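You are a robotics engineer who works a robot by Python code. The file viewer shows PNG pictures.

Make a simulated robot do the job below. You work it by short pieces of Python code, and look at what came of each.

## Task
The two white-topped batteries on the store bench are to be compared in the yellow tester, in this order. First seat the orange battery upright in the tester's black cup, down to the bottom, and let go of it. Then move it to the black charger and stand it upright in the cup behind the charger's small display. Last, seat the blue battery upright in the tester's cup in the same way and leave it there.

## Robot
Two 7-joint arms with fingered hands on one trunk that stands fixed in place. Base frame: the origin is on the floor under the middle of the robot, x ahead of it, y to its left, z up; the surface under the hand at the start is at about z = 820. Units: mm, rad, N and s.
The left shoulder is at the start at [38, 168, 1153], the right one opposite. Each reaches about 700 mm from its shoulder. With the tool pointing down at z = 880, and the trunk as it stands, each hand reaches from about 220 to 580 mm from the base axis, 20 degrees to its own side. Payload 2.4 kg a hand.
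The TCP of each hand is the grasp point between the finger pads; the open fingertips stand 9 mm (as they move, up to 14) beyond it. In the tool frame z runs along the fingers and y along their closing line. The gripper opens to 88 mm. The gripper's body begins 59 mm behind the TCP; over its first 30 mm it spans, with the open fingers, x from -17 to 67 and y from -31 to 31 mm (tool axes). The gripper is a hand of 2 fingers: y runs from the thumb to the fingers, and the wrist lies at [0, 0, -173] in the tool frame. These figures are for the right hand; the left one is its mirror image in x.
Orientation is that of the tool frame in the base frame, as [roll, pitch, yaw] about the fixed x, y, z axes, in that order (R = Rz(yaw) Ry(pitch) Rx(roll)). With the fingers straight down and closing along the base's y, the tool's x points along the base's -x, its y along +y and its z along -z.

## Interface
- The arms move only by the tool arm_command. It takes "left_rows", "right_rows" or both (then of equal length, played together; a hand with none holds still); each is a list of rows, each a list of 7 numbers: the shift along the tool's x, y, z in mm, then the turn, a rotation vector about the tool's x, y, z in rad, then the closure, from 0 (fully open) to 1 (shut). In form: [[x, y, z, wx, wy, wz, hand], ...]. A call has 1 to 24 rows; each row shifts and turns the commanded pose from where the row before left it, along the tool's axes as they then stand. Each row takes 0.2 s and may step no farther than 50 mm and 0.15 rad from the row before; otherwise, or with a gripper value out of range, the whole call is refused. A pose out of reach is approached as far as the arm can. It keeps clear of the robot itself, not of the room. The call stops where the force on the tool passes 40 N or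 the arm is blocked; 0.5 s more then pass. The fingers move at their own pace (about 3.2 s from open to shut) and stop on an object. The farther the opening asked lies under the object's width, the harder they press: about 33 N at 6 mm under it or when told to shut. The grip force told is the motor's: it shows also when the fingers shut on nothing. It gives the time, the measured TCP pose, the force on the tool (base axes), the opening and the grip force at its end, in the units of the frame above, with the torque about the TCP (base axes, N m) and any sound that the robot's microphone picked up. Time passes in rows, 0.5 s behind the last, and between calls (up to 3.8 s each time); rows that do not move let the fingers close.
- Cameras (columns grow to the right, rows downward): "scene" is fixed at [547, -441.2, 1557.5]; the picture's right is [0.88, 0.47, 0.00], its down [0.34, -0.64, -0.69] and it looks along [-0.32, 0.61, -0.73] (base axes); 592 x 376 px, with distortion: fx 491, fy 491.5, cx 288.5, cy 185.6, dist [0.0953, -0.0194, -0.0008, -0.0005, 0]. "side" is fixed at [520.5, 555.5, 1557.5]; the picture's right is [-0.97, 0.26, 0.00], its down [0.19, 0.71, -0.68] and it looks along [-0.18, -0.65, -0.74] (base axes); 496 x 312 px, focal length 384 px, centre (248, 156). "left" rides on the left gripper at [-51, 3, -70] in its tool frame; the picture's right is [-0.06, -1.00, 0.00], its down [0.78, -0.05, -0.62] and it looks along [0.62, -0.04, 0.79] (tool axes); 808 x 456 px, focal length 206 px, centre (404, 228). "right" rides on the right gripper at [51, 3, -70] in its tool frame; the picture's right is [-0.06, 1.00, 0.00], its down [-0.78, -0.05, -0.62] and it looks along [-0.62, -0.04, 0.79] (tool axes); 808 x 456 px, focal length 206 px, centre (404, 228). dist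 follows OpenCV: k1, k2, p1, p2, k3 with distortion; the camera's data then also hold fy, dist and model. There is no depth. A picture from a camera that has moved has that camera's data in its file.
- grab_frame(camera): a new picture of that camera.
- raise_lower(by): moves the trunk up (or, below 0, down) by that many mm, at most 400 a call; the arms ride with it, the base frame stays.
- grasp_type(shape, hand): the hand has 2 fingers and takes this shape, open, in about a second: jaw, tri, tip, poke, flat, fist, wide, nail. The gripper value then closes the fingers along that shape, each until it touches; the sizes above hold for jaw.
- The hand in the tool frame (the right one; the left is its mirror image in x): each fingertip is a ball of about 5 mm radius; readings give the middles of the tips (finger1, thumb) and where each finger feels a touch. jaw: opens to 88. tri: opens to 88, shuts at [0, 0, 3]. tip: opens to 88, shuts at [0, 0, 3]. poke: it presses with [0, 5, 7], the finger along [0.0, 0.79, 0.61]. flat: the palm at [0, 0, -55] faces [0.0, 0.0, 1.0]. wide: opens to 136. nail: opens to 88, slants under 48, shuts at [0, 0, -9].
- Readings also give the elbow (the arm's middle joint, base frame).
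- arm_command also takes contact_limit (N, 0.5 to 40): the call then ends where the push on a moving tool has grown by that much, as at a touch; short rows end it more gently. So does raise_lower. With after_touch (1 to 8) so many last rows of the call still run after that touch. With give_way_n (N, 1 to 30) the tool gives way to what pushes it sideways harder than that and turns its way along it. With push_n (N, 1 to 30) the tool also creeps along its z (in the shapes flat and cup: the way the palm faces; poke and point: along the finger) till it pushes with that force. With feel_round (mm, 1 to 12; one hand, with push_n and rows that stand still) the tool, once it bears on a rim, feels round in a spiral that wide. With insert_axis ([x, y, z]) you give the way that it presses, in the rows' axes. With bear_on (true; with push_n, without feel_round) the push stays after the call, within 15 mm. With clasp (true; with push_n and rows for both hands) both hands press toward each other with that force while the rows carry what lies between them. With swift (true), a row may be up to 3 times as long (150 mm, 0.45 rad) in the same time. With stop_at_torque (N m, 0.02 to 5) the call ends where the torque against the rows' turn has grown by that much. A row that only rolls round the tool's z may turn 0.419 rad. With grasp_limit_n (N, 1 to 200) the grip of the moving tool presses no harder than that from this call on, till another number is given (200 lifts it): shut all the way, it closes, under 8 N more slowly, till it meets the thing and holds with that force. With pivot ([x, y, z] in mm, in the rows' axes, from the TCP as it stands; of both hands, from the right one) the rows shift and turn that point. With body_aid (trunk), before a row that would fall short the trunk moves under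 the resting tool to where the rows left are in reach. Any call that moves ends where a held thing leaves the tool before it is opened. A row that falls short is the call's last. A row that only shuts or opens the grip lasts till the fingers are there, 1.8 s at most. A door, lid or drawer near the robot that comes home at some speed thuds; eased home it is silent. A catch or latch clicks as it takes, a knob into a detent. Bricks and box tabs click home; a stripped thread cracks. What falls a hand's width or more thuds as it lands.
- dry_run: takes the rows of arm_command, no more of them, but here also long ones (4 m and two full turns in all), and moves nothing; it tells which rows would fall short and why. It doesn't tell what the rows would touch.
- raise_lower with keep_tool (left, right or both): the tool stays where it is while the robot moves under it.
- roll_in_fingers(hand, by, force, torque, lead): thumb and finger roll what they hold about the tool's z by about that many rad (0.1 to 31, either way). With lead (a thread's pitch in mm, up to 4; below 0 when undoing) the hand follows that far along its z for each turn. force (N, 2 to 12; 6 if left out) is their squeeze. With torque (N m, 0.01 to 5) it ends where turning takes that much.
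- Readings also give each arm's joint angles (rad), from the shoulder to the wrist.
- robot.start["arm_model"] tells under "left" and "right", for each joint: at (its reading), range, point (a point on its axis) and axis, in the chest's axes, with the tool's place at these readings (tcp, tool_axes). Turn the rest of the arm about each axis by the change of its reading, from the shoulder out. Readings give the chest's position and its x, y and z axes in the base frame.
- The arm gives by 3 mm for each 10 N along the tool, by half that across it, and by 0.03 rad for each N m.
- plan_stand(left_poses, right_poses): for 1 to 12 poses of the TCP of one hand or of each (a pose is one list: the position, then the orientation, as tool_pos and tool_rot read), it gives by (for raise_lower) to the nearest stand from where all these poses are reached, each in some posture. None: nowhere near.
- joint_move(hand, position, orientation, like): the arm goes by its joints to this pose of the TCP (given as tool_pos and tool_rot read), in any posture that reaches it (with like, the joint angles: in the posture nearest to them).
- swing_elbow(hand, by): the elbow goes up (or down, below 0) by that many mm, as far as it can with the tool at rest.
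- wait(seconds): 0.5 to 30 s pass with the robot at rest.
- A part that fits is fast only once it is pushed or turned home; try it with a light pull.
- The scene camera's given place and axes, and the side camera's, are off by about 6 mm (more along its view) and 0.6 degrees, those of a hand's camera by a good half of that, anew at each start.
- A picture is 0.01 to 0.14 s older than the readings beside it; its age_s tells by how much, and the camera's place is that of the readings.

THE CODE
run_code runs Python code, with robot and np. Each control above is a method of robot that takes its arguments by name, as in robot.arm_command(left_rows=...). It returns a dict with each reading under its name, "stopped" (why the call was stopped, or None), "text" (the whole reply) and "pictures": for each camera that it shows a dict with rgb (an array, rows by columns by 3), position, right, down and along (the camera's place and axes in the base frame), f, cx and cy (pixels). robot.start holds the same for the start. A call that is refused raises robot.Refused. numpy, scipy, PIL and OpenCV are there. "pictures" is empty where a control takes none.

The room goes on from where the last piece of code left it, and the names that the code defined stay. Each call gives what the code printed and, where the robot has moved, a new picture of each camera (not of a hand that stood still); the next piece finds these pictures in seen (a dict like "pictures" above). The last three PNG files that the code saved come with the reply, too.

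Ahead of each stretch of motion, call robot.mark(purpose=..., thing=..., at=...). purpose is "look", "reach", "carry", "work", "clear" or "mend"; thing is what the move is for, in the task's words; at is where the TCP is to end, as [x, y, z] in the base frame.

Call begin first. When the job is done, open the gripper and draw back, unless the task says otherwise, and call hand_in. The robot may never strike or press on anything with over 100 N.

Request:
begin()

```text
The code runs in /workdir/runs/start0.
t: 0.0
left_tool_pos: [324.1, 224.5, 1125.9]
left_tool_rot: [3.14, -0.002, -3.14]
left_force: [0.4, 0.0, 0.5]
left_torque: [-0.01, -0.02, 0.0]
left_grip_width: 87.9
left_grip_force: 0.0
left_shape: jaw
left_fingertips: [[0.3, 49.1, 3.8], [-0.4, -50.4, 2.1]]
left_joint angles: [1.796, 1.101, -1.176, 2.021, 1.887, -2.011, 2.576]
left_elbow: [178.9, 398.8, 1189.4]
right_tool_pos: [355.1, -46.6, 1113.4]
right_tool_rot: [-3.139, -0.001, -3.141]
right_force: [-0.3, -0.3, 1.6]
right_torque: [0.0, -0.01, 0.01]
right_grip_width: 87.8
right_grip_force: 0.0
right_shape: jaw
right_fingertips: [[0.5, 48.5, 3.3], [0.1, -49.2, 2.6]]
right_joint angles: [1.693, 0.456, -1.124, 1.827, 1.745, -2.011, -0.15]
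right_elbow: [289.5, -265.5, 1179.6]
trunk travel left (down, up): [-383.0, 467.0]
chest position: [21.9, 0.4, 1153.7]
chest axes: [[0.9972, -0.0001, -0.0742], [0.0, 1.0, -0.0008], [0.0742, 0.0008, 0.9972]]
at 0 s; pictures: scene, right, left, side
```

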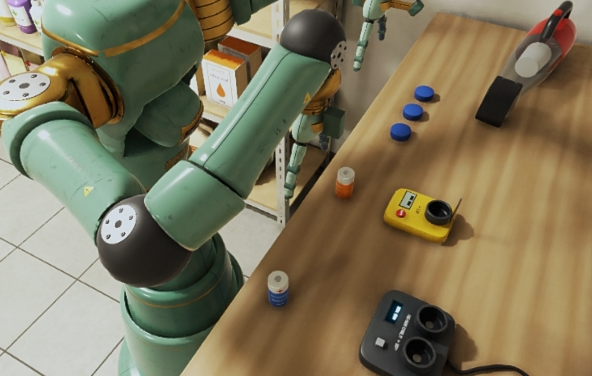

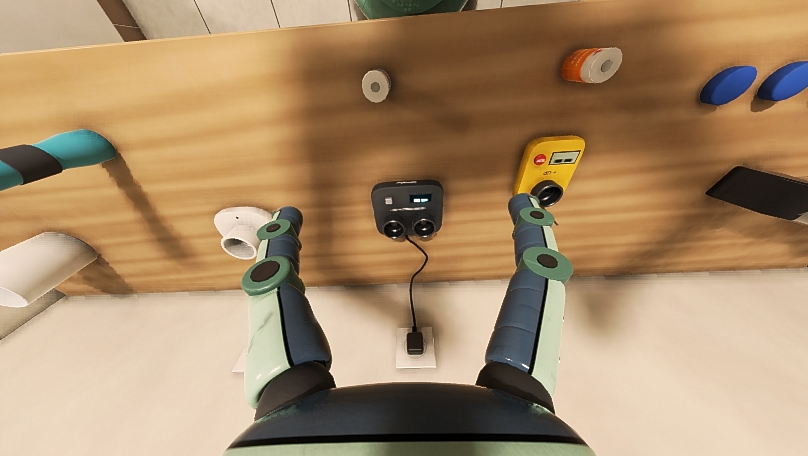

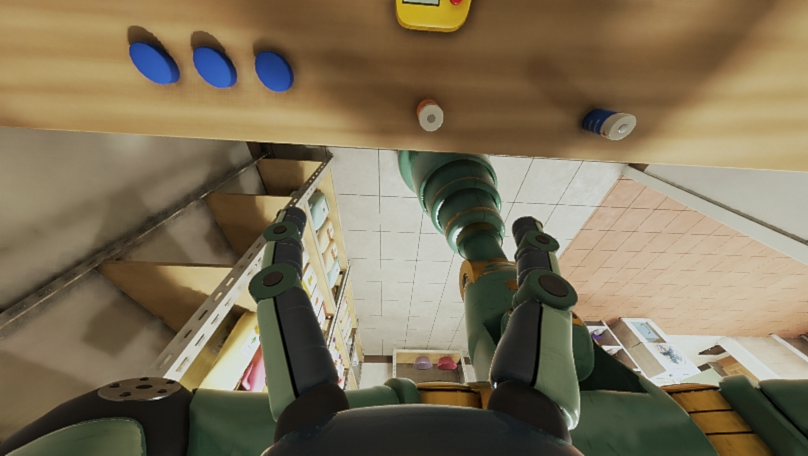

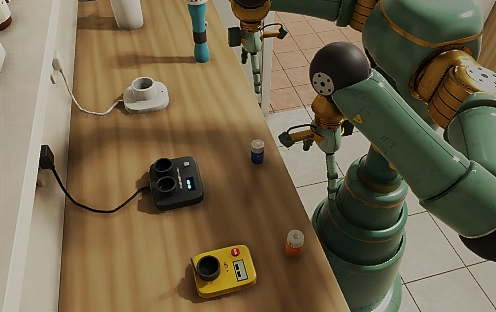

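```python
import numpy as np, cv2
from PIL import Image
S=robot.start
print({k:(v if k not in('pictures','text') else None) for k,v in S.items()})
for k,p in S['pictures'].items():
    print(k,{a:(b if a!='rgb' else b.shape) for a,b in p.items()})
    Image.fromarray(p['rgb']).save(f'start_{k}.png')
def crop(p,x0,y0,x1,y1,s,name,grid=10):
    im=p['rgb'] if isinstance(p,dict) else p
    c=cv2.resize(np.ascontiguousarray(im[y0:y1,x0:x1]),None,fx=s,fy=s,interpolation=cv2.INTER_CUBIC)
    if grid:
        for x in range((x0//grid+1)*grid,x1,grid):
            X=int((x-x0+.5)*s); cv2.line(c,(X,0),(X,6),(0,255,0),1); cv2.putText(c,str(x),(X-12,18),0,0.35,(0,255,0),1)
        for y in range((y0//grid+1)*grid,y1,grid):
            Y=int((y-y0+.5)*s); cv2.line(c,(0,Y),(6,Y),(0,255,0),1); cv2.putText(c,str(y),(8,Y+4),0,0.35,(0,255,0),1)
    if name: Image.fromarray(c).save(name)
    return c
P=S['pictures']
crop(P['scene'],250,150,480,376,5,'a.png')
crop(P['side'],130,125,320,312,6,'b.png')
crop(P['right'],340,30,640,250,4,'c.png')
```

```text
{'stopped': None, 'text': None, 't': 0.0, 'left_tool_pos': [324.1, 224.5, 1125.9], 'left_tool_rot': [3.14, -0.002, -3.14], 'left_force': [0.4, 0.0, 0.5], 'left_torque': [-0.01, -0.02, 0.0], 'left_grip_width': 87.9, 'left_grip_force': 0.0, 'left_shape': 'jaw', 'left_fingertips': [[0.3, 49.1, 3.8], [-0.4, -50.4, 2.1]], 'left_joint angles': [1.796, 1.101, -1.176, 2.021, 1.887, -2.011, 2.576], 'left_elbow': [178.9, 398.8, 1189.4], 'right_tool_pos': [355.1, -46.6, 1113.4], 'right_tool_rot': [-3.139, -0.001, -3.141], 'right_force': [-0.3, -0.3, 1.6], 'right_torque': [0.0, -0.01, 0.01], 'right_grip_width': 87.8, 'right_grip_force': 0.0, 'right_shape': 'jaw', 'right_fingertips': [[0.5, 48.5, 3.3], [0.1, -49.2, 2.6]], 'right_joint angles': [1.693,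 0.456, -1.124, 1.827, 1.745, -2.011, -0.15], 'right_elbow': [289.5, -265.5, 1179.6], 'trunk travel left (down, up)': [-383.0, 467.0], 'chest position': [21.9, 0.4, 1153.7], 'chest axes': [[0.9972, -0.0001, -0.0742], [0.0, 1.0, -0.0008], [0.0742, 0.0008, 0.9972]], 'pictures': None, 'arm_model': {'left': {'at': [1.79612, 1.102, -1.17583, 2.02074, 1.88722, -2.01027, 2.57576], 'range': [[-1.15192, 2.96706], [-0.40143, 2.56563], [-2.56563, 2.56563], [0.03491, 2.51327], [-2.86234, 2.86234], [-2.00713, 2.00713], [-3.00197, 3.00197]], 'point': [[16.0, 102.8, 0.3], [16.0, 166.9, 0.3], [51.6, 239.2, 8.7], [154.6, 396.6, 43.7], [210.1, 352.7, 89.7], [286.8, 223.0, 167.8], [291.0, 223.1, 113.0]], 'axis': [[0.0001, -1.0, -0.0008], [-0.2268, -0.0008, 0.9739], [-0.44, -0.892, -0.1032], [0.5437, -0.1731, -0.8212], [-0.4521, 0.7639, -0.4604], [-0.8412, -0.5369, -0.0648], [-0.0761, -0.0011, 0.9971]], 'slides': [False, False, False, False, False, False, False], 'tcp': [300.0, 223.2, -4.8], 'tool_axes': [[-0.9971, -0.0009, -0.0761], [-0.001, 1.0, 0.0011], [0.0761, 0.0011, -0.9971]]}, 'right': {'at': [1.69367, 0.45623, -1.12399, 1.82823, 1.74533, -2.01062, -0.15062], 'range': [[-1.15192, 2.96706], [-0.40143, 2.56563], [-2.56563, 2.56563], [0.03491, 2.51327], [-2.86234, 2.86234], [-2.00713, 2.00713], [-3.00197, 3.00197]], 'point': [[16.0, -104.7, 0.1], [16.0, -168.8, 0.0], [88.2, -204.5, 9.2], [266.1, -265.7, 43.7], [300.3, -200.3, 84.8], [317.5, -48.4, 158.6], [321.8, -48.4, 103.8]], 'axis': [[0.0001, -1.0, -0.0008], [0.126, 0.0008, -0.992], [0.8906, -0.4406, 0.1128], [-0.3025, -0.3886, 0.8703], [0.1017, 0.8947, 0.4349], [0.9858, -0.1493, 0.0765], [0.0773, -0.0001, -0.997]], 'slides': [False, False, False, False, False, False, False], 'tcp': [330.9, -48.4, -14.0], 'tool_axes': [[-0.997, -0.0008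, -0.0773], [-0.0008, 1.0, -0.0002], [0.0773, -0.0001, -0.997]]}}}
scene {'position': array([ 547. , -441.2, 1557.5]), 'right': array([0.8816, 0.4719, 0.    ]), 'down': array([ 0.3425, -0.6398, -0.688 ]), 'along': array([-0.3247,  0.6065, -0.7257]), 'f': 491.0, 'cx': 288.5, 'cy': 185.6, 'fy': 491.5, 'dist': array([ 0.0953, -0.0194, -0.0008, -0.0005,  0.    ]), 'model': 'radial', 'age_s': 0.047, 'rgb': (376, 592, 3)}
right {'position': array([ 304.1,  -44.6, 1185.1]), 'right': array([ 0.0607,  0.9981, -0.0013]), 'down': array([ 0.784 , -0.0469,  0.619 ]), 'along': array([ 0.6177, -0.0386, -0.7854]), 'f': 206.1, 'cx': 404.0, 'cy': 228.0, 'age_s': 0.049, 'rgb': (456, 808, 3)}
left {'position': array([ 376.5,  227.7, 1195.9]), 'right': array([ 6.370e-02, -9.979e-01,  6.000e-04]), 'down': array([-0.783 , -0.0495,  0.6201]), 'along': array([-0.6188, -0.04  , -0.7845]), 'f': 206.1, 'cx': 404.0, 'cy': 228.0, 'age_s': 0.04, 'rgb': (456, 808, 3)}
side {'position': array([ 520.5,  555.5, 1557.5]), 'right': array([-0.9657,  0.2596,  0.    ]), 'down': array([ 0.1909,  0.7102, -0.6777]), 'along': array([-0.1759, -0.6544, -0.7354]), 'f': 384.4, 'cx': 248.0, 'cy': 156.0, 'age_s': 0.044, 'rgb': (312, 496, 3)}
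at 0 s; pictures: a.png, b.png, c.png
```

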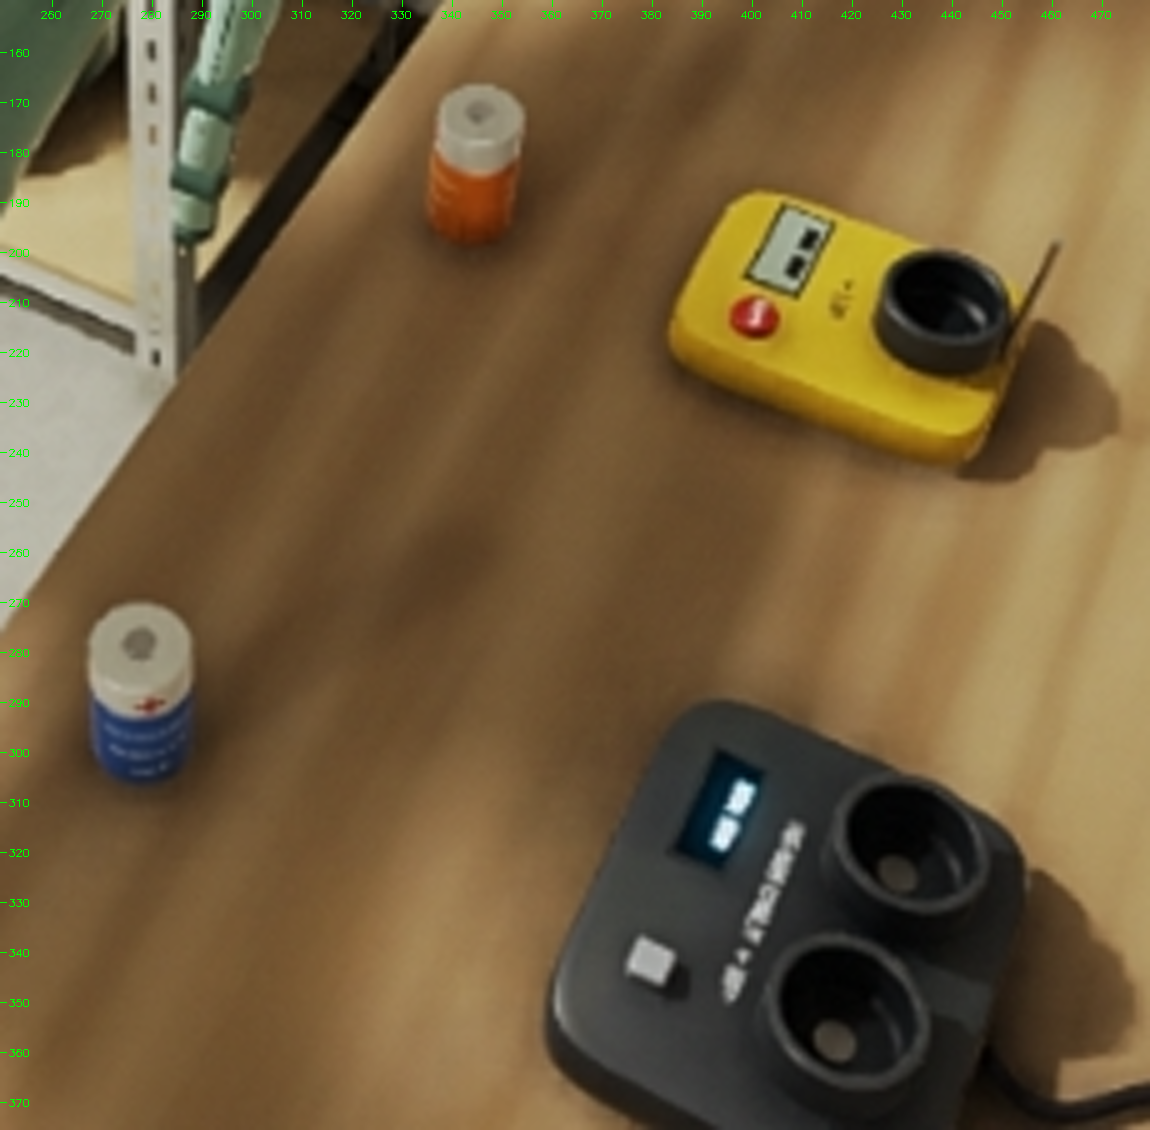

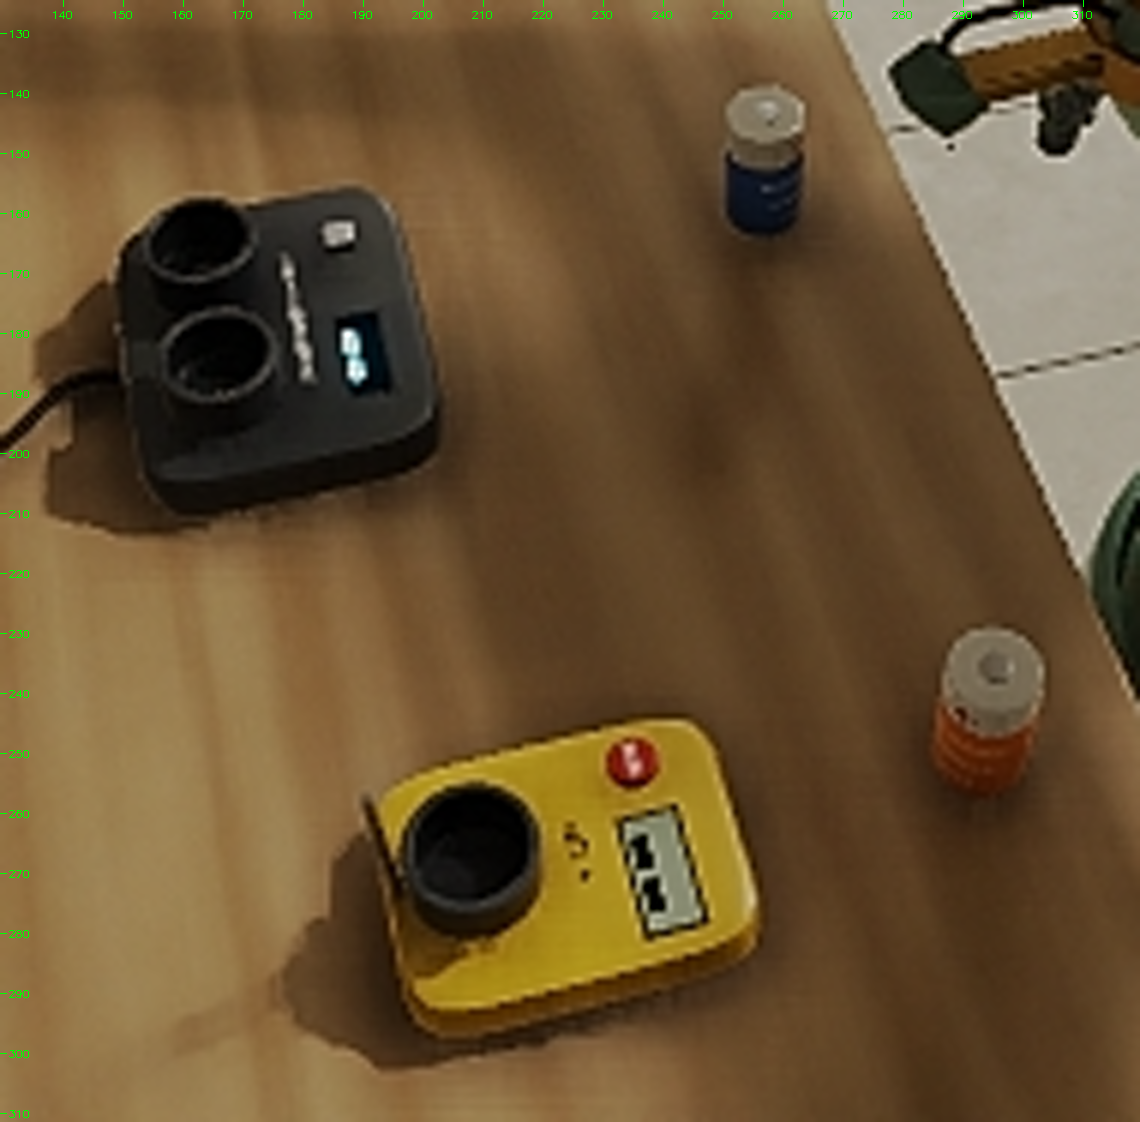

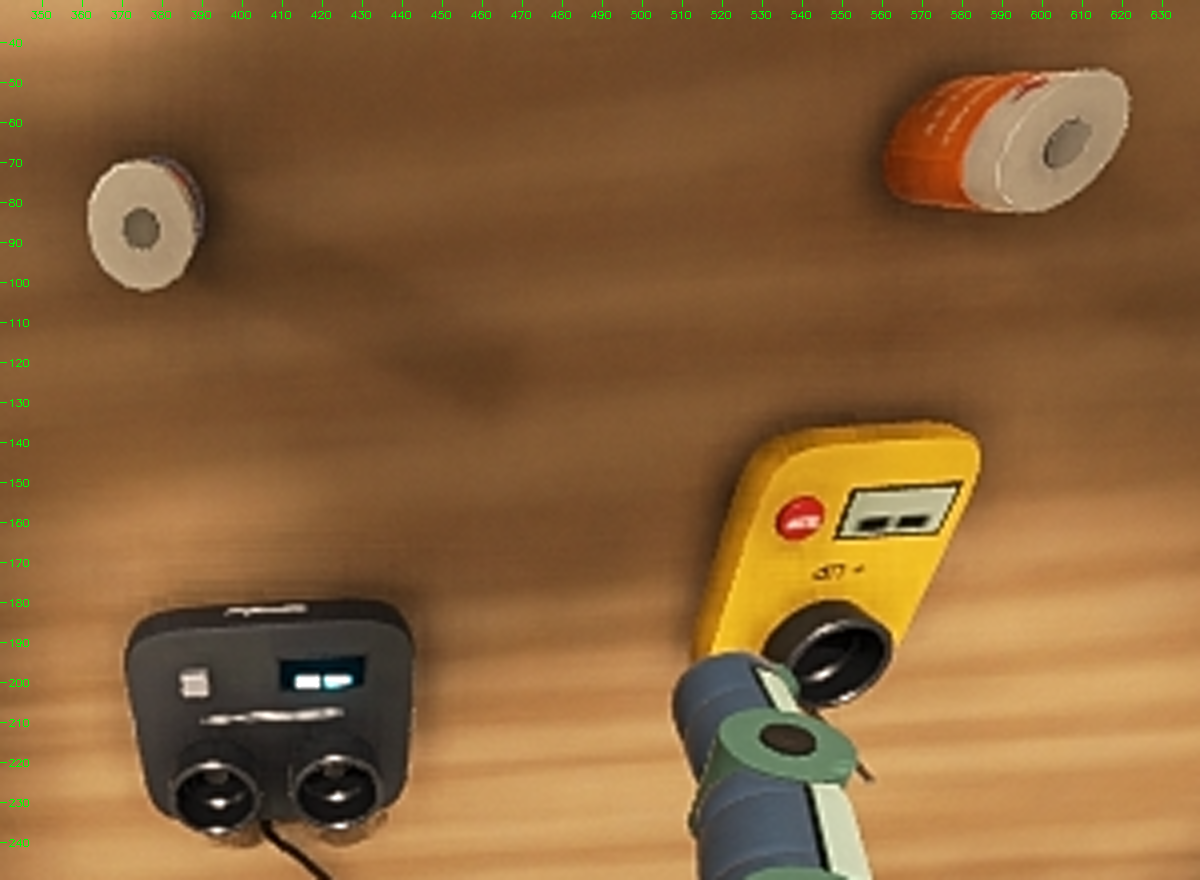

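```python
from scipy.optimize import least_squares
from scipy.spatial.transform import Rotation as Rot
def ray(p,u,v):
    if p.get('dist') is not None:
        K=np.array([[p['f'],0,p['cx']],[0,p.get('fy',p['f']),p['cy']],[0,0,1.]])
        x,y=cv2.undistortPoints(np.array([[[u,v]]],float),K,np.array(p['dist']))[0,0]
    else: x,y=(u-p['cx'])/p['f'],(v-p['cy'])/p['f']
    d=x*np.array(p['right'])+y*np.array(p['down'])+np.array(p['along'])
    return np.array(p['position'],float),d/np.linalg.norm(d)
def proj(p,X):
    X=np.atleast_2d(X)-np.array(p['position'])
    z=X@p['along']; x=X@p['right']/z; y=X@p['down']/z
    if p.get('dist') is not None:
        k1,k2,p1,p2,k3=p['dist']; r2=x*x+y*y; a=1+k1*r2+k2*r2**2+k3*r2**3
        x,y=x*a+2*p1*x*y+p2*(r2+2*x*x), y*a+p1*(r2+2*y*y)+2*p2*x*y
    return np.stack([p['f']*x+p['cx'],p.get('fy',p['f'])*y+p['cy']],1)
def onz(p,u,v,z):
    o,d=ray(p,u,v); return o+d*(z-o[2])/d[2]
def tri(obs):
    A=np.zeros((3,3));b=np.zeros(3)
    for p,u,v in obs:
        o,d=ray(p,u,v);M=np.eye(3)-np.outer(d,d);A+=M;b+=M@o
    X=np.linalg.solve(A,b)
    return X.round(1),[ (proj(p,X)[0]-[u,v]).round(1).tolist() for p,u,v in obs]
sc,si,ri,le=P['scene'],P['side'],P['right'],P['left']
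print('orange',tri([(sc,345.8,172.8),(si,295,236),(ri,605.8,64.8),(le,431,118)]))
print('blue',tri([(sc,277.6,279),(si,257,143.5),(ri,374.8,86),(le,623,127)]))
print('tester cup',tri([(sc,438.5,209),(si,207.8,265),(ri,549,194)]))
print('chg cup',tri([(sc,432,318),(si,165.8,183.4),(ri,423.5,227)]))
print('chg cup2',tri([(sc,419.2,351.5),(si,163,164.3),(ri,393.3,228.3)]))
print('rod top',tri([(sc,461,198),(si,190.5,257),(ri,557.5,224)]))
print('red btn',tri([(sc,400.5,212.5),(si,235,251),(ri,539.7,159)]))
print('white btn',tri([(sc,379.7,341.5),(si,186,163),(ri,388,200.3)]))
print('disp',tri([(sc,393.5,311.3),(si,190,183),(ri,420,198)]))
crop(le,380,0,660,150,4,'a.png')
crop(sc,410,185,480,250,14,'b.png',5)
crop(si,175,240,240,305,14,'c.png',5)
```

```text
orange (array([324. , 190.7, 887. ]), [[-4.3, 2.7], [0.7, -0.9], [3.5, 7.0], [-2.1, -0.9]])
blue (array([327. , -75.5, 889.6]), [[-2.6, 1.8], [0.4, -0.8], [5.0, 5.8], [-1.1, 1.8]])
tester cup (array([503.9, 202.2, 868.5]), [[-4.6, 2.7], [0.9, 1.4], [2.2, 5.1]])
chg cup (array([558. , -17.9, 873.5]), [[-4.5, 2.8], [0.6, 0.6], [2.4, 3.5]])
chg cup2 (array([557.2, -77.1, 873.8]), [[-4.4, 2.5], [0.7, 0.6], [2.2, 3.4]])
rod top (array([533.6, 202.2, 914.6]), [[-4.4, 2.6], [0.3, 1.6], [2.3, 4.5]])
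red btn (array([444.7, 176.1, 851.9]), [[-4.2, 2.8], [0.6, 0.7], [3.3, 4.5]])
white btn (array([502.5, -81.9, 858.7]), [[-3.7, 2.5], [1.1, 0.2], [2.6, 3.5]])
disp (array([503.7, -22.4, 853.6]), [[-3.6, 2.6], [0.8, 0.1], [2.7, 3.2]])
at 0 s; pictures: a.png, b.png, c.png
```

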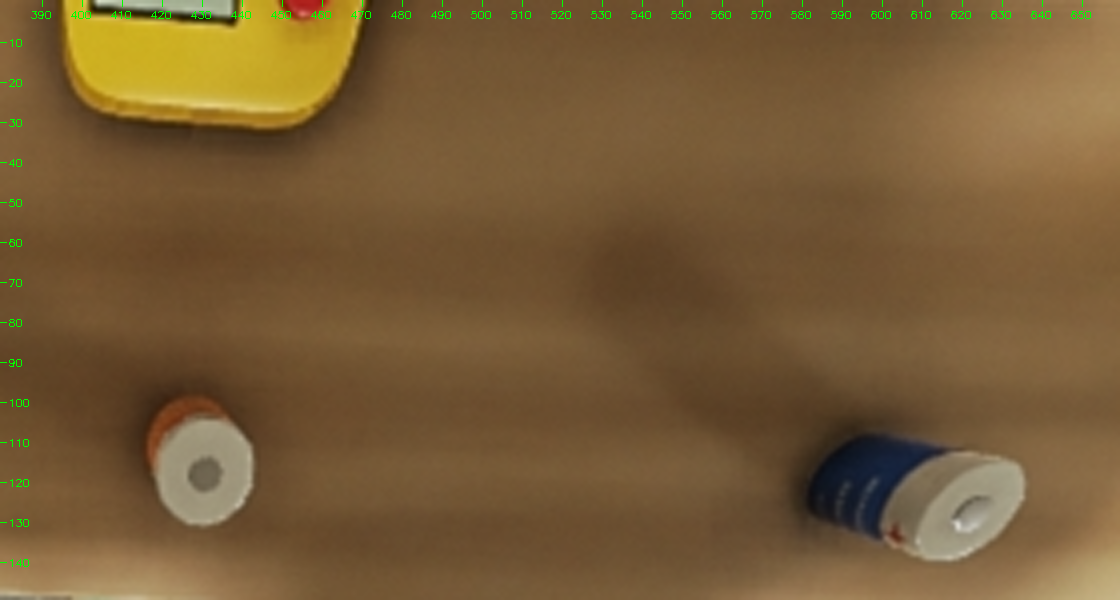

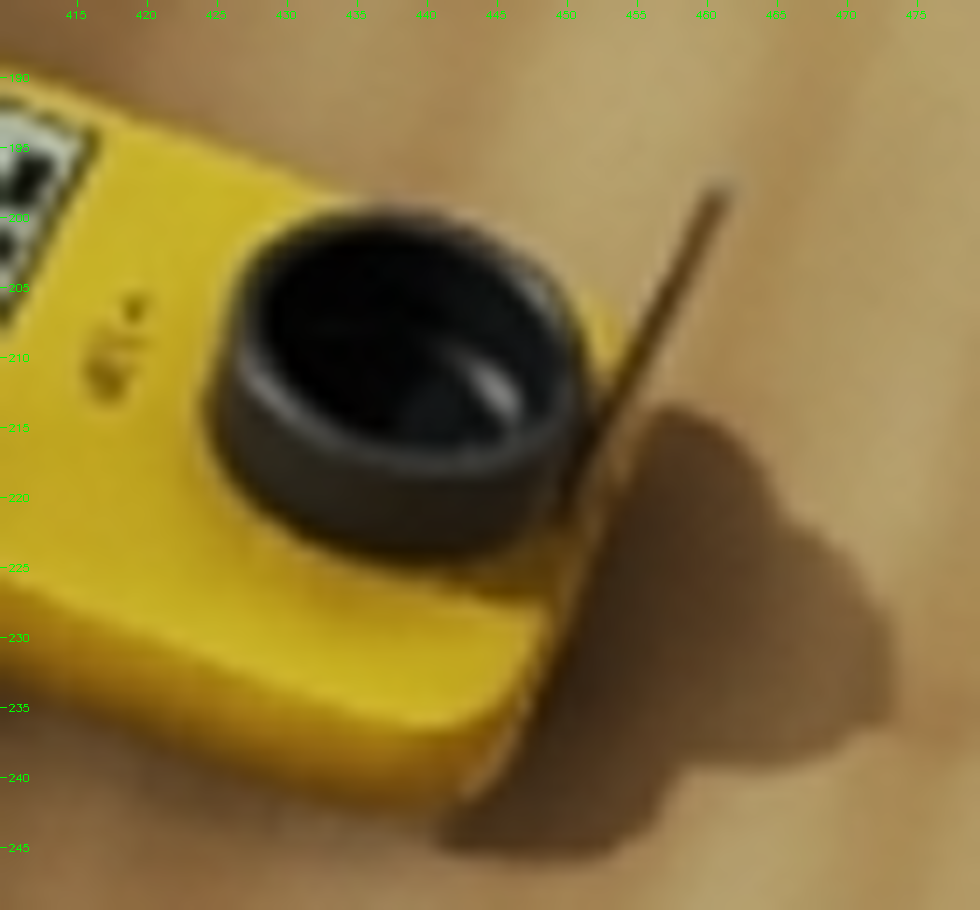

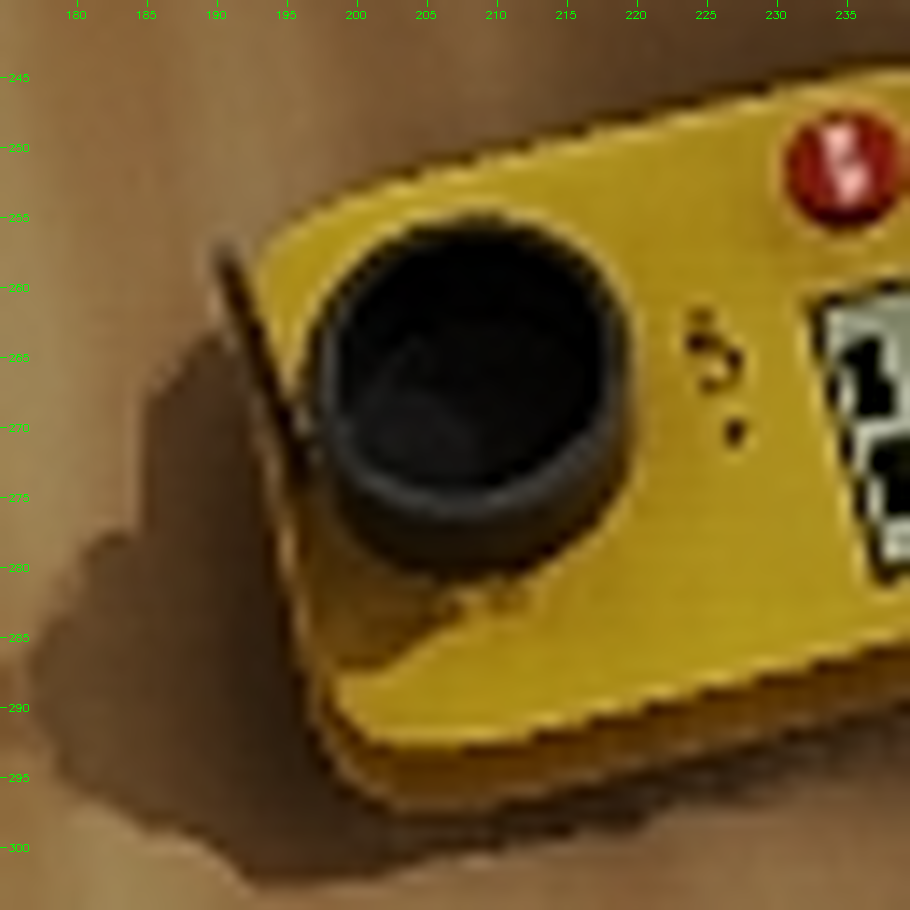

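```python
def avg(cam,n=5):
    ps=[robot.grab_frame(camera=cam) for _ in range(n)]
    ps=[p['pictures'][cam] if 'pictures' in p else p for p in ps]
    q=dict(ps[0]); q['rgb']=np.mean([p['rgb'].astype(float) for p in ps],0).round().astype(np.uint8)
    return q
A0={c:avg(c) for c in ['scene','side','left','right']}
for c in A0: print(c,A0[c]['position'],A0[c]['along'])
def Rdown(tilt=0,yaw=0):
    # tilt: fingers lean forward (away from robot)
    return Rot.from_euler('z',yaw)*Rot.from_euler('y',-tilt)*Rot.from_euler('xyz',[np.pi,0,np.pi])
def pose(p,R): return [float(a) for a in p]+[float(a) for a in R.as_euler('xyz')]
for t in [0,15,25,35]:
  for yaw in [0,-20]:
    R=Rdown(np.radians(t),np.radians(yaw))
    ps=[pose(p,R) for p in [(324,191,868),(324,191,940),(504,202,895),(504,202,950),(558,-18,900),(558,-18,955),(327,-75,868),(327,-75,940)]]
    try: r=robot.plan_stand(left_poses=ps); print(t,yaw,R.apply([0,0,1]).round(2),r['text'])
    except Exception as e: print(t,e)
crop(A0['scene'],270,0,440,210,5,'a.png')
crop(A0['side'],215,0,370,210,5,'b.png')
crop(A0['left'],220,180,600,456,3,'c.png',20)
```

```text
scene [ 547.  -441.2 1557.5] [-0.3247  0.6065 -0.7257]
side [ 520.5  555.5 1557.5] [-0.1759 -0.6544 -0.7354]
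left [ 376.5  227.7 1195.9] [-0.6188 -0.04   -0.7845]
right [ 304.1  -44.6 1185.1] [ 0.6177 -0.0386 -0.7854]
0 0 [ 0.  0. -1.] by: None
0 -20 [ 0.  0. -1.] by: None
15 0 [ 0.26  0.   -0.97] by: None
15 -20 [ 0.24 -0.09 -0.97] by: None
25 0 [ 0.42  0.   -0.91] by: 0.0
25 -20 [ 0.4  -0.14 -0.91] by: 0.0
35 0 [ 0.57  0.   -0.82] by: None
35 -20 [ 0.54 -0.2  -0.82] by: 0.0
at 0 s; pictures: scene, side, a.png, b.png, c.png
```

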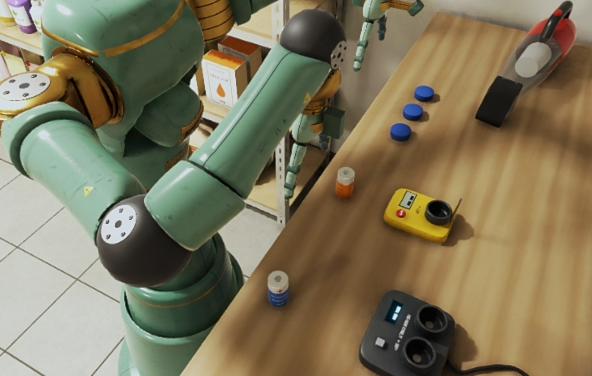

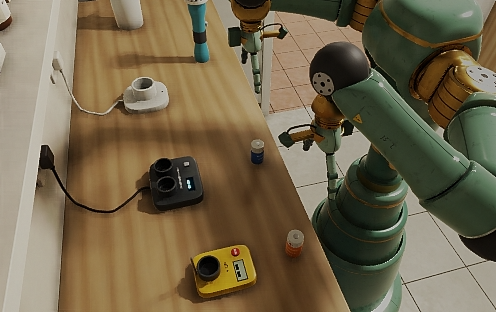

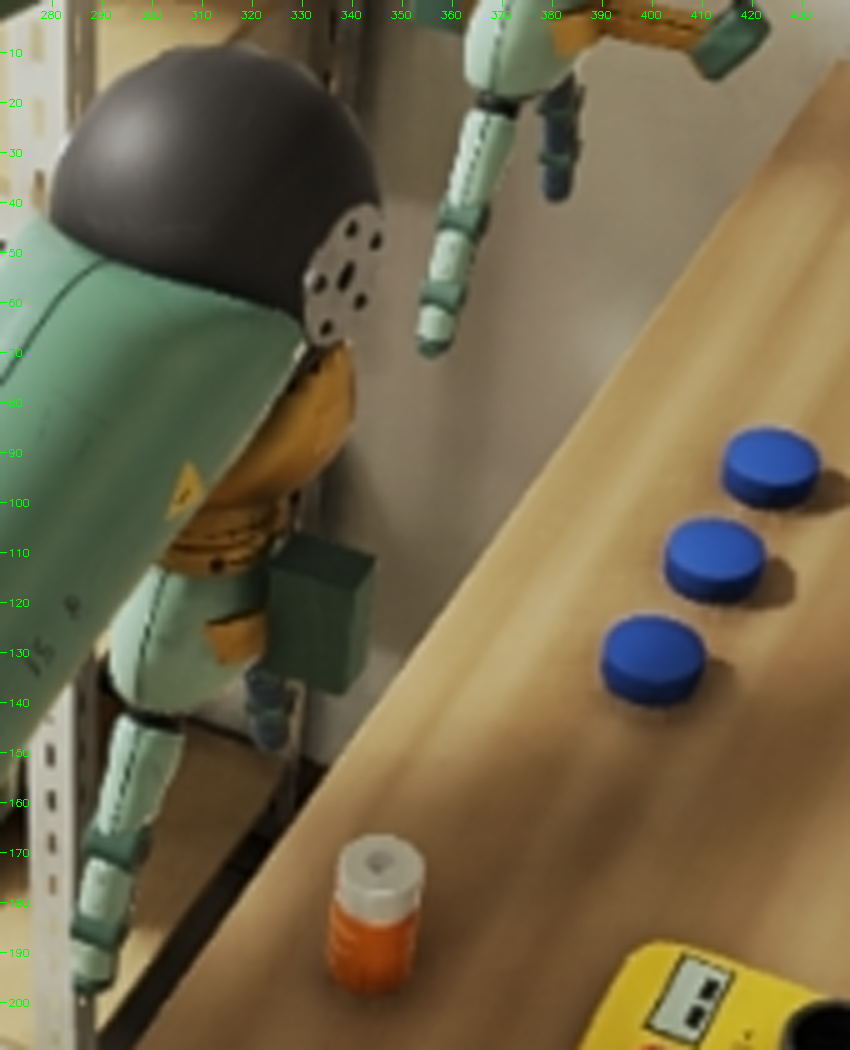

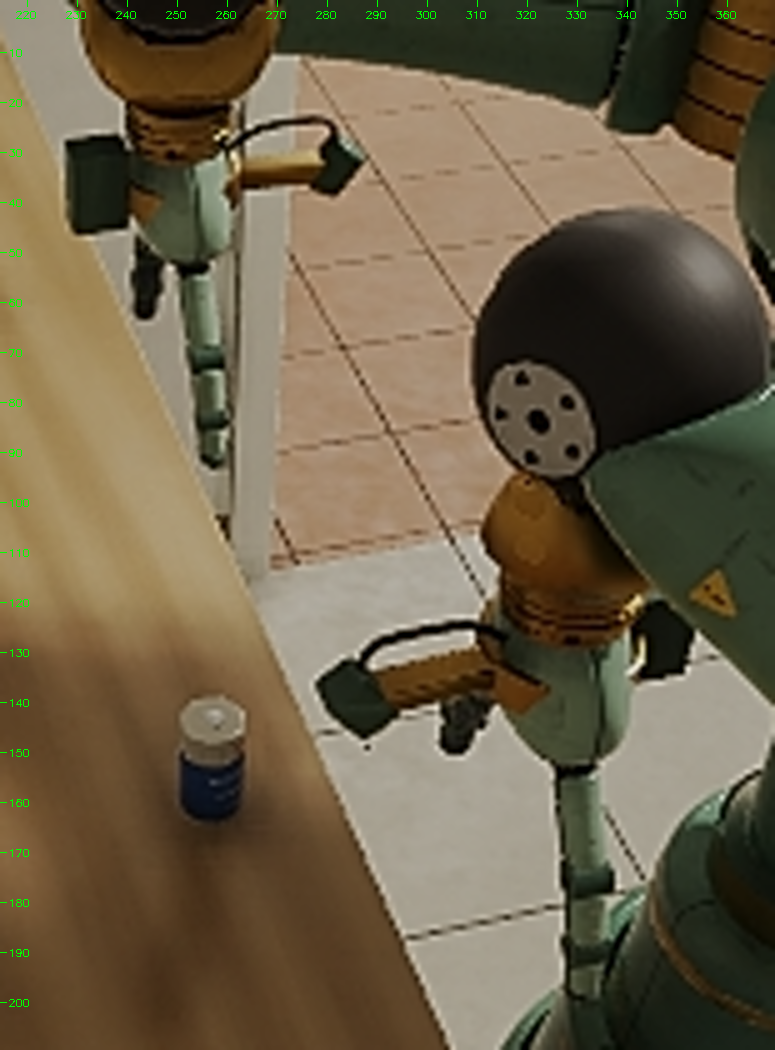

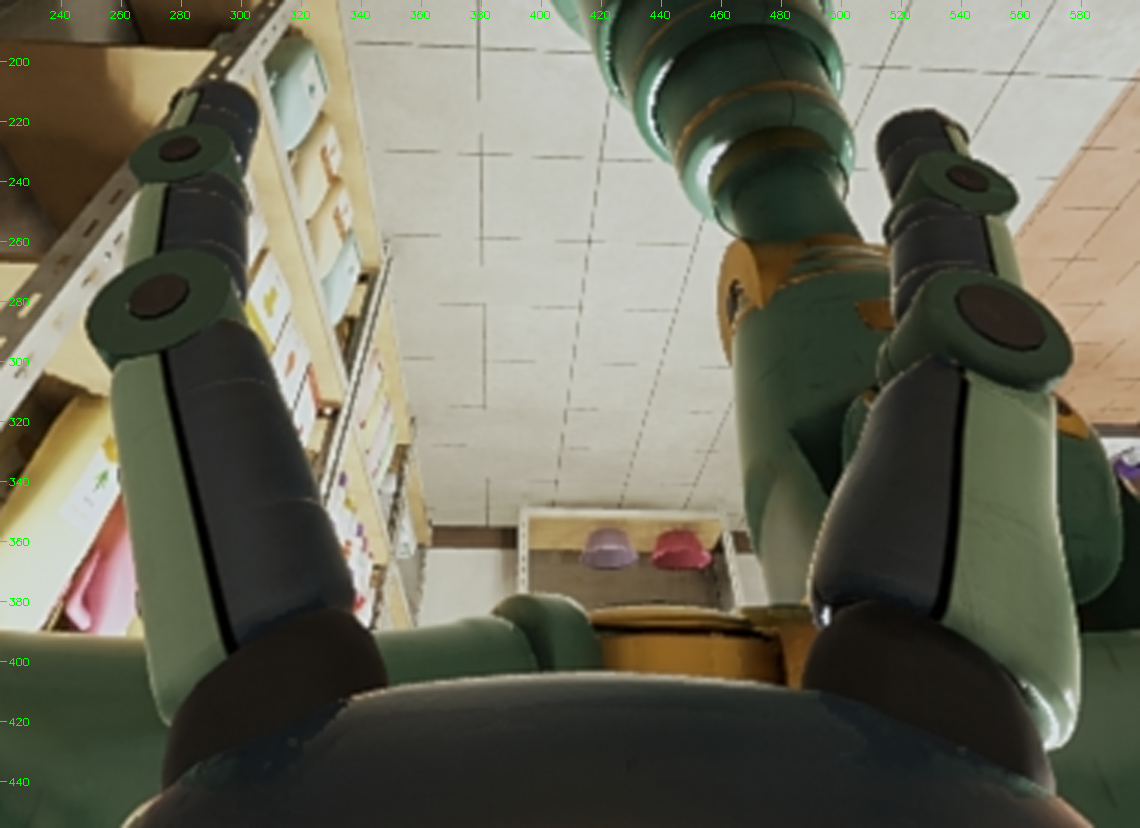

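```python
pts={'or':(324,191,868),'te':(504,202,895),'teU':(504,202,945),'ch':(558,-18,900),'chU':(558,-18,945),'bl':(327,-75,868)}
for hand in ['left','right']:
  for t in [0,10,15,20,25]:
    out=[]
    for k,p in pts.items():
        R=Rdown(np.radians(t),np.radians(-10 if hand=='left' else 30))
        r=robot.plan_stand(**{hand+'_poses':[pose(p,R)]}); out.append((k,r['by']))
    print(hand,t,out)
```

```text
left 0 [('or', 0.0), ('te', -100.0), ('teU', -100.0), ('ch', None), ('chU', None), ('bl', 0.0)]
left 10 [('or', 0.0), ('te', -100.0), ('teU', -100.0), ('ch', None), ('chU', None), ('bl', 0.0)]
left 15 [('or', 0.0), ('te', -100.0), ('teU', -100.0), ('ch', -100.0), ('chU', None), ('bl', 0.0)]
left 20 [('or', 0.0), ('te', 0.0), ('teU', 0.0), ('ch', -100.0), ('chU', -100.0), ('bl', 0.0)]
left 25 [('or', 0.0), ('te', 0.0), ('teU', 0.0), ('ch', -200.0), ('chU', -100.0), ('bl', 0.0)]
right 0 [('or', 0.0), ('te', None), ('teU', None), ('ch', None), ('chU', None), ('bl', 0.0)]
right 10 [('or', -200.0), ('te', None), ('teU', None), ('ch', -200.0), ('chU', None), ('bl', 0.0)]
right 15 [('or', -200.0), ('te', None), ('teU', None), ('ch', -100.0), ('chU', -100.0), ('bl', 0.0)]
right 20 [('or', 0.0), ('te', None), ('teU', None), ('ch', -100.0), ('chU', -100.0), ('bl', 0.0)]
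right 25 [('or', 0.0), ('te', None), ('teU', None), ('ch', -200.0), ('chU', -100.0), ('bl', 0.0)]
at 0 s; pictures: scene, side
```

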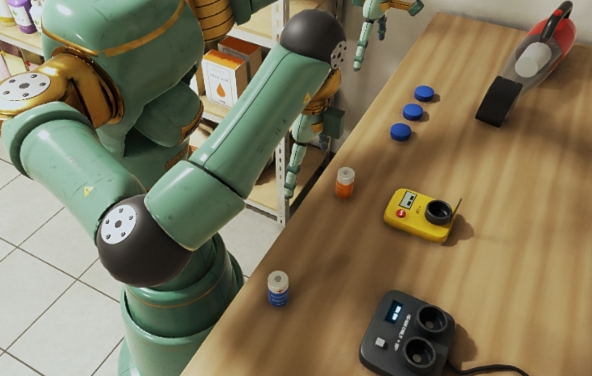

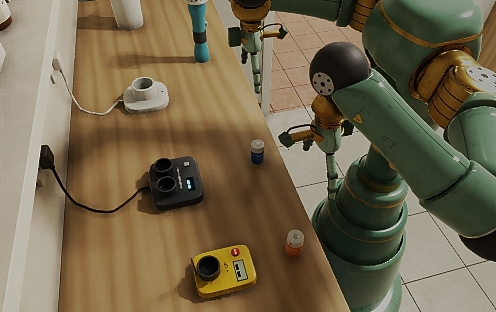

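```python
def TR(r,h): return np.array(r[h+'_tool_pos'],float),Rot.from_euler('xyz',r[h+'_tool_rot'])
def adj(p,x):
    q=dict(p);R=Rot.from_rotvec(x[3:6]);q['position']=np.array(p['position'])+x[:3]
    for k in('right','down','along'): q[k]=R.apply(np.array(p[k]))
    return q
known={}
for h in('left','right'):
    p,R=TR(S,h); known[h+'F']=p+R.apply([0,49,3]); known[h+'T']=p+R.apply([0,-50,3])
for k,X in known.items(): print(k,X.round(1),{c:proj(P[c],X)[0].round(1).tolist() for c in P})
obs={'orange':{'scene':(345.8,172.3),'side':(295.3,235.5),'right':(606.3,64.8),'left':(430.5,117.8)},
'blue':{'scene':(277.6,278.2),'side':(257.3,143.2),'right':(374.8,86.5),'left':(623,127.5)},
'te':{'scene':(438.4,208.6),'side':(208,265.8),'right':(549,194)},
'ch':{'scene':(431.8,318.3),'side':(165.8,183.4),'right':(423.5,227)},
'ch2':{'scene':(419.2,351.8),'side':(163,164.3),'right':(393.3,228.3)},
'rod':{'scene':(461,198.3),'side':(190.4,257.7),'right':(557.5,224)},
'red':{'scene':(400.7,212.3),'side':(235,251),'right':(540,159)},
'wb':{'scene':(379.7,341.5),'side':(186,163),'right':(388,200.3)},
'disp':{'scene':(393.5,311.3),'side':(190,183),'right':(420,198)},
'lcd1':{'scene':(406.2,190),'side':(247.7,278.5),'right':(580.3,149.5),'left':(402,2.8)},
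'lcd2':{'scene':(398.4,205),'side':(242.7,258.3),'right':(552,151.5),'left':(438.8,5.8)},
'leftF':{'scene':(381,36.7),'side':(331,196.5)},
'leftT':{'scene':(356,67.8),'side':(305.7,147.3)},
'rightF':{'scene':(323.7,146.5),'side':(257.2,90.2)},
'rightT':{'scene':(287.8,195),'side':(243.8,60.7)},
}
cams=['scene','side','left','right']; un=[k for k in obs if k not in known]
X0=np.concatenate([np.zeros(24)]+[tri([(P[c],*uv) for c,uv in obs[k].items()])[0] for k in un])
def res(x):
    r=[];C={c:adj(P[c],x[6*i:6*i+6]) for i,c in enumerate(cams)}
    for k,o in obs.items():
        X=known[k] if k in known else x[24+3*un.index(k):][:3]
        for c,uv in o.items(): r+=list((proj(C[c],X)[0]-uv)/(1.0 if k in known else .5))
    for i,c in enumerate(cams):
        s=1 if i<2 else .6
        r+=list(x[6*i:6*i+3]/(5*s))+list(x[6*i+3:6*i+6]/(0.009*s))
    return np.array(r)
sol=least_squares(res,X0); x=sol.x
print(sol.cost)
for i,c in enumerate(cams): print(c,x[6*i:6*i+3].round(1),np.degrees(x[6*i+3:6*i+6]).round(2))
W={k:x[24+3*i:][:3] for i,k in enumerate(un)}
for k in W: print(k,W[k].round(1))
CX={c:x[6*i:6*i+6] for i,c in enumerate(cams)}
C0={c:adj(A0[c],CX[c]) for c in cams}
print(res(x)[:-24].round(1))
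for z in range(835,860,4): print(z,proj(C0['scene'],[*W['ch'][:2],z]).round(1),proj(C0['scene'],[*W['ch2'][:2],z]).round(1),proj(C0['right'],[*W['ch'][:2],z]).round(1))
```

```text
leftF [ 324.   273.5 1123. ] {'scene': [373.5, 43.6], 'right': [1750.0, 68.6], 'left': [288.8, 213.0], 'side': [331.2, 196.5]}
leftT [ 324.2  174.5 1122.8] {'scene': [349.6, 74.3], 'right': [1261.8, 99.0], 'left': [515.5, 224.2], 'side': [305.8, 147.4]}
rightF [ 355.1    2.4 1110.3] {'scene': [318.6, 154.2], 'right': [520.7, 208.0], 'left': [918.8, 170.0], 'side': [256.6, 91.2]}
rightT [ 355.1  -96.6 1110.5] {'scene': [283.1, 203.2], 'right': [295.0, 219.7], 'left': [1116.8, 183.4], 'side': [243.3, 62.0]}
10.960907355149871
scene [ 2.9 -3.4 -4.7] [-0.37  0.02  0.8 ]
side [-0.6 -0.3 -2.4] [0.05 0.23 0.29]
left [-0.2  0.7 -0.3] [ 0.12 -0.02 -0.21]
right [3.3 1.2 0.2] [ 0.02 -0.27 -0.04]
orange [322.4 189.2 881.8]
blue [326.4 -80.2 882.7]
te [502.7 200.3 864. ]
ch [558.9 -20.6 869. ]
ch2 [558.8 -80.  868.9]
rod [532.5 199.9 910.3]
red [443.8 173.3 847.8]
wb [503.8 -85.2 853.4]
disp [504.4 -25.5 848.7]
lcd1 [433.1 234.9 844.6]
lcd2 [433.3 191.2 844.2]
[ 0.1 -0.8  0.3  0.3 -0.3 -0.1  0.2 -0.2  0.6  0.2 -0.3 -0.6 -0.  -0.2
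 -0.2  0.2 -0.3  0.1  0.8  0.4 -0.2  0.9 -0.4  0.1 -0.2  0.1  0.2  0.3
 -0.6  0.  -0.3  0.4  0.1  0.6  0.4 -1.   0.2  0.1 -0.8 -0.3 -0.2  0.1
 -0.1  0.   0.2  0.1  0.1  0.3  0.7 -0.1  0.2  0.3  0.6  0.2  0.2 -0.6
  0.2 -0.5 -0.1  0.3 -0.  -0.5 -0.1 -0.  -0.5 -0.1 -0.3  0.4 -1.2  0.2
  0.8 -0.6  0.4  0.  -0.5  0.1  0.  -0.2  0.1 -0.4  0.1 -0.3  0.4  0.3
 -0.3  0.3  0.4  0.2 -0.   0.5]
835 [[427.2 329.1]] [[414.7 362.1]] [[422.4 217.1]]
839 [[427.7 327.9]] [[415.2 360.9]] [[422.5 218.2]]
843 [[428.2 326.7]] [[415.7 359.7]] [[422.7 219.3]]
847 [[428.7 325.4]] [[416.2 358.5]] [[422.8 220.5]]
851 [[429.2 324.1]] [[416.7 357.3]] [[423.  221.7]]
855 [[429.7 322.9]] [[417.2 356.1]] [[423.1 222.9]]
859 [[430.3 321.6]] [[417.7 354.9]] [[423.2 224.1]]
at 0 s; pictures: none, as the robot has not moved
```

```python
def circ(c,r,n=72,ax=None):
    a=np.linspace(0,2*np.pi,n,endpoint=False)
    if ax is None: u,v=np.array([1.,0,0]),np.array([0,1.,0])
    else:
        ax=np.array(ax,float)/np.linalg.norm(ax);u=np.cross([0,1.,0],ax);u/=np.linalg.norm(u);v=np.cross(ax,u)
    return np.array(c)+r*(np.outer(np.cos(a),u)+np.outer(np.sin(a),v))
def over(p,curves,box=None,s=8,name=None,gam=1,pad=8):
    uv=[proj(p,c) for c in curves]
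    if box is None:
        a=np.vstack(uv);H,Wd=p['rgb'].shape[:2]
        box=(max(0,int(a[:,0].min())-pad),max(0,int(a[:,1].min())-pad),min(Wd,int(a[:,0].max())+pad),min(H,int(a[:,1].max())+pad))
    im=(255*(p['rgb']/255.)**gam).astype(np.uint8)
    c=crop(im,*box,s,None,0)
    cols=[(0,255,0),(255,0,255),(0,255,255),(255,0,0),(255,255,0)]
    for i,a in enumerate(uv):
        for u,v in a: cv2.circle(c,(int((u-box[0]+.5)*s),int((v-box[1]+.5)*s)),1,cols[i%5],-1)
    if name: Image.fromarray(c).save(name)
    return c
def tile(ims,name,n=4,sz=350):
    out=np.zeros((((len(ims)-1)//n+1)*sz,n*sz,3),np.uint8)
    for i,im in enumerate(ims):
        f=sz/max(im.shape[:2]);im=cv2.resize(im,None,fx=f,fy=f,interpolation=cv2.INTER_AREA)[:sz,:sz]
        out[i//n*sz:i//n*sz+im.shape[0],i%n*sz:i%n*sz+im.shape[1]]=im
    Image.fromarray(out).save(name)
ims=[]
for k in('orange','blue'):
    for c in cams: ims.append(over(C0[c],[circ([*W[k][:2],881],16.5,36),circ([*W[k][:2],821],16.5,36)]))
tile(ims,'a.png')
ims=[]
for k in('te','ch'):
    for c in ['scene','side','right']: ims.append(over(C0[c],[circ(W[k],19.5,36),circ(W[k],23,36),circ(W[k]-[0,0,20],23,36)],gam=.6))
tile(ims,'b.png',3,420)
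```

```text
at 0 s; pictures: a.png, b.png
```

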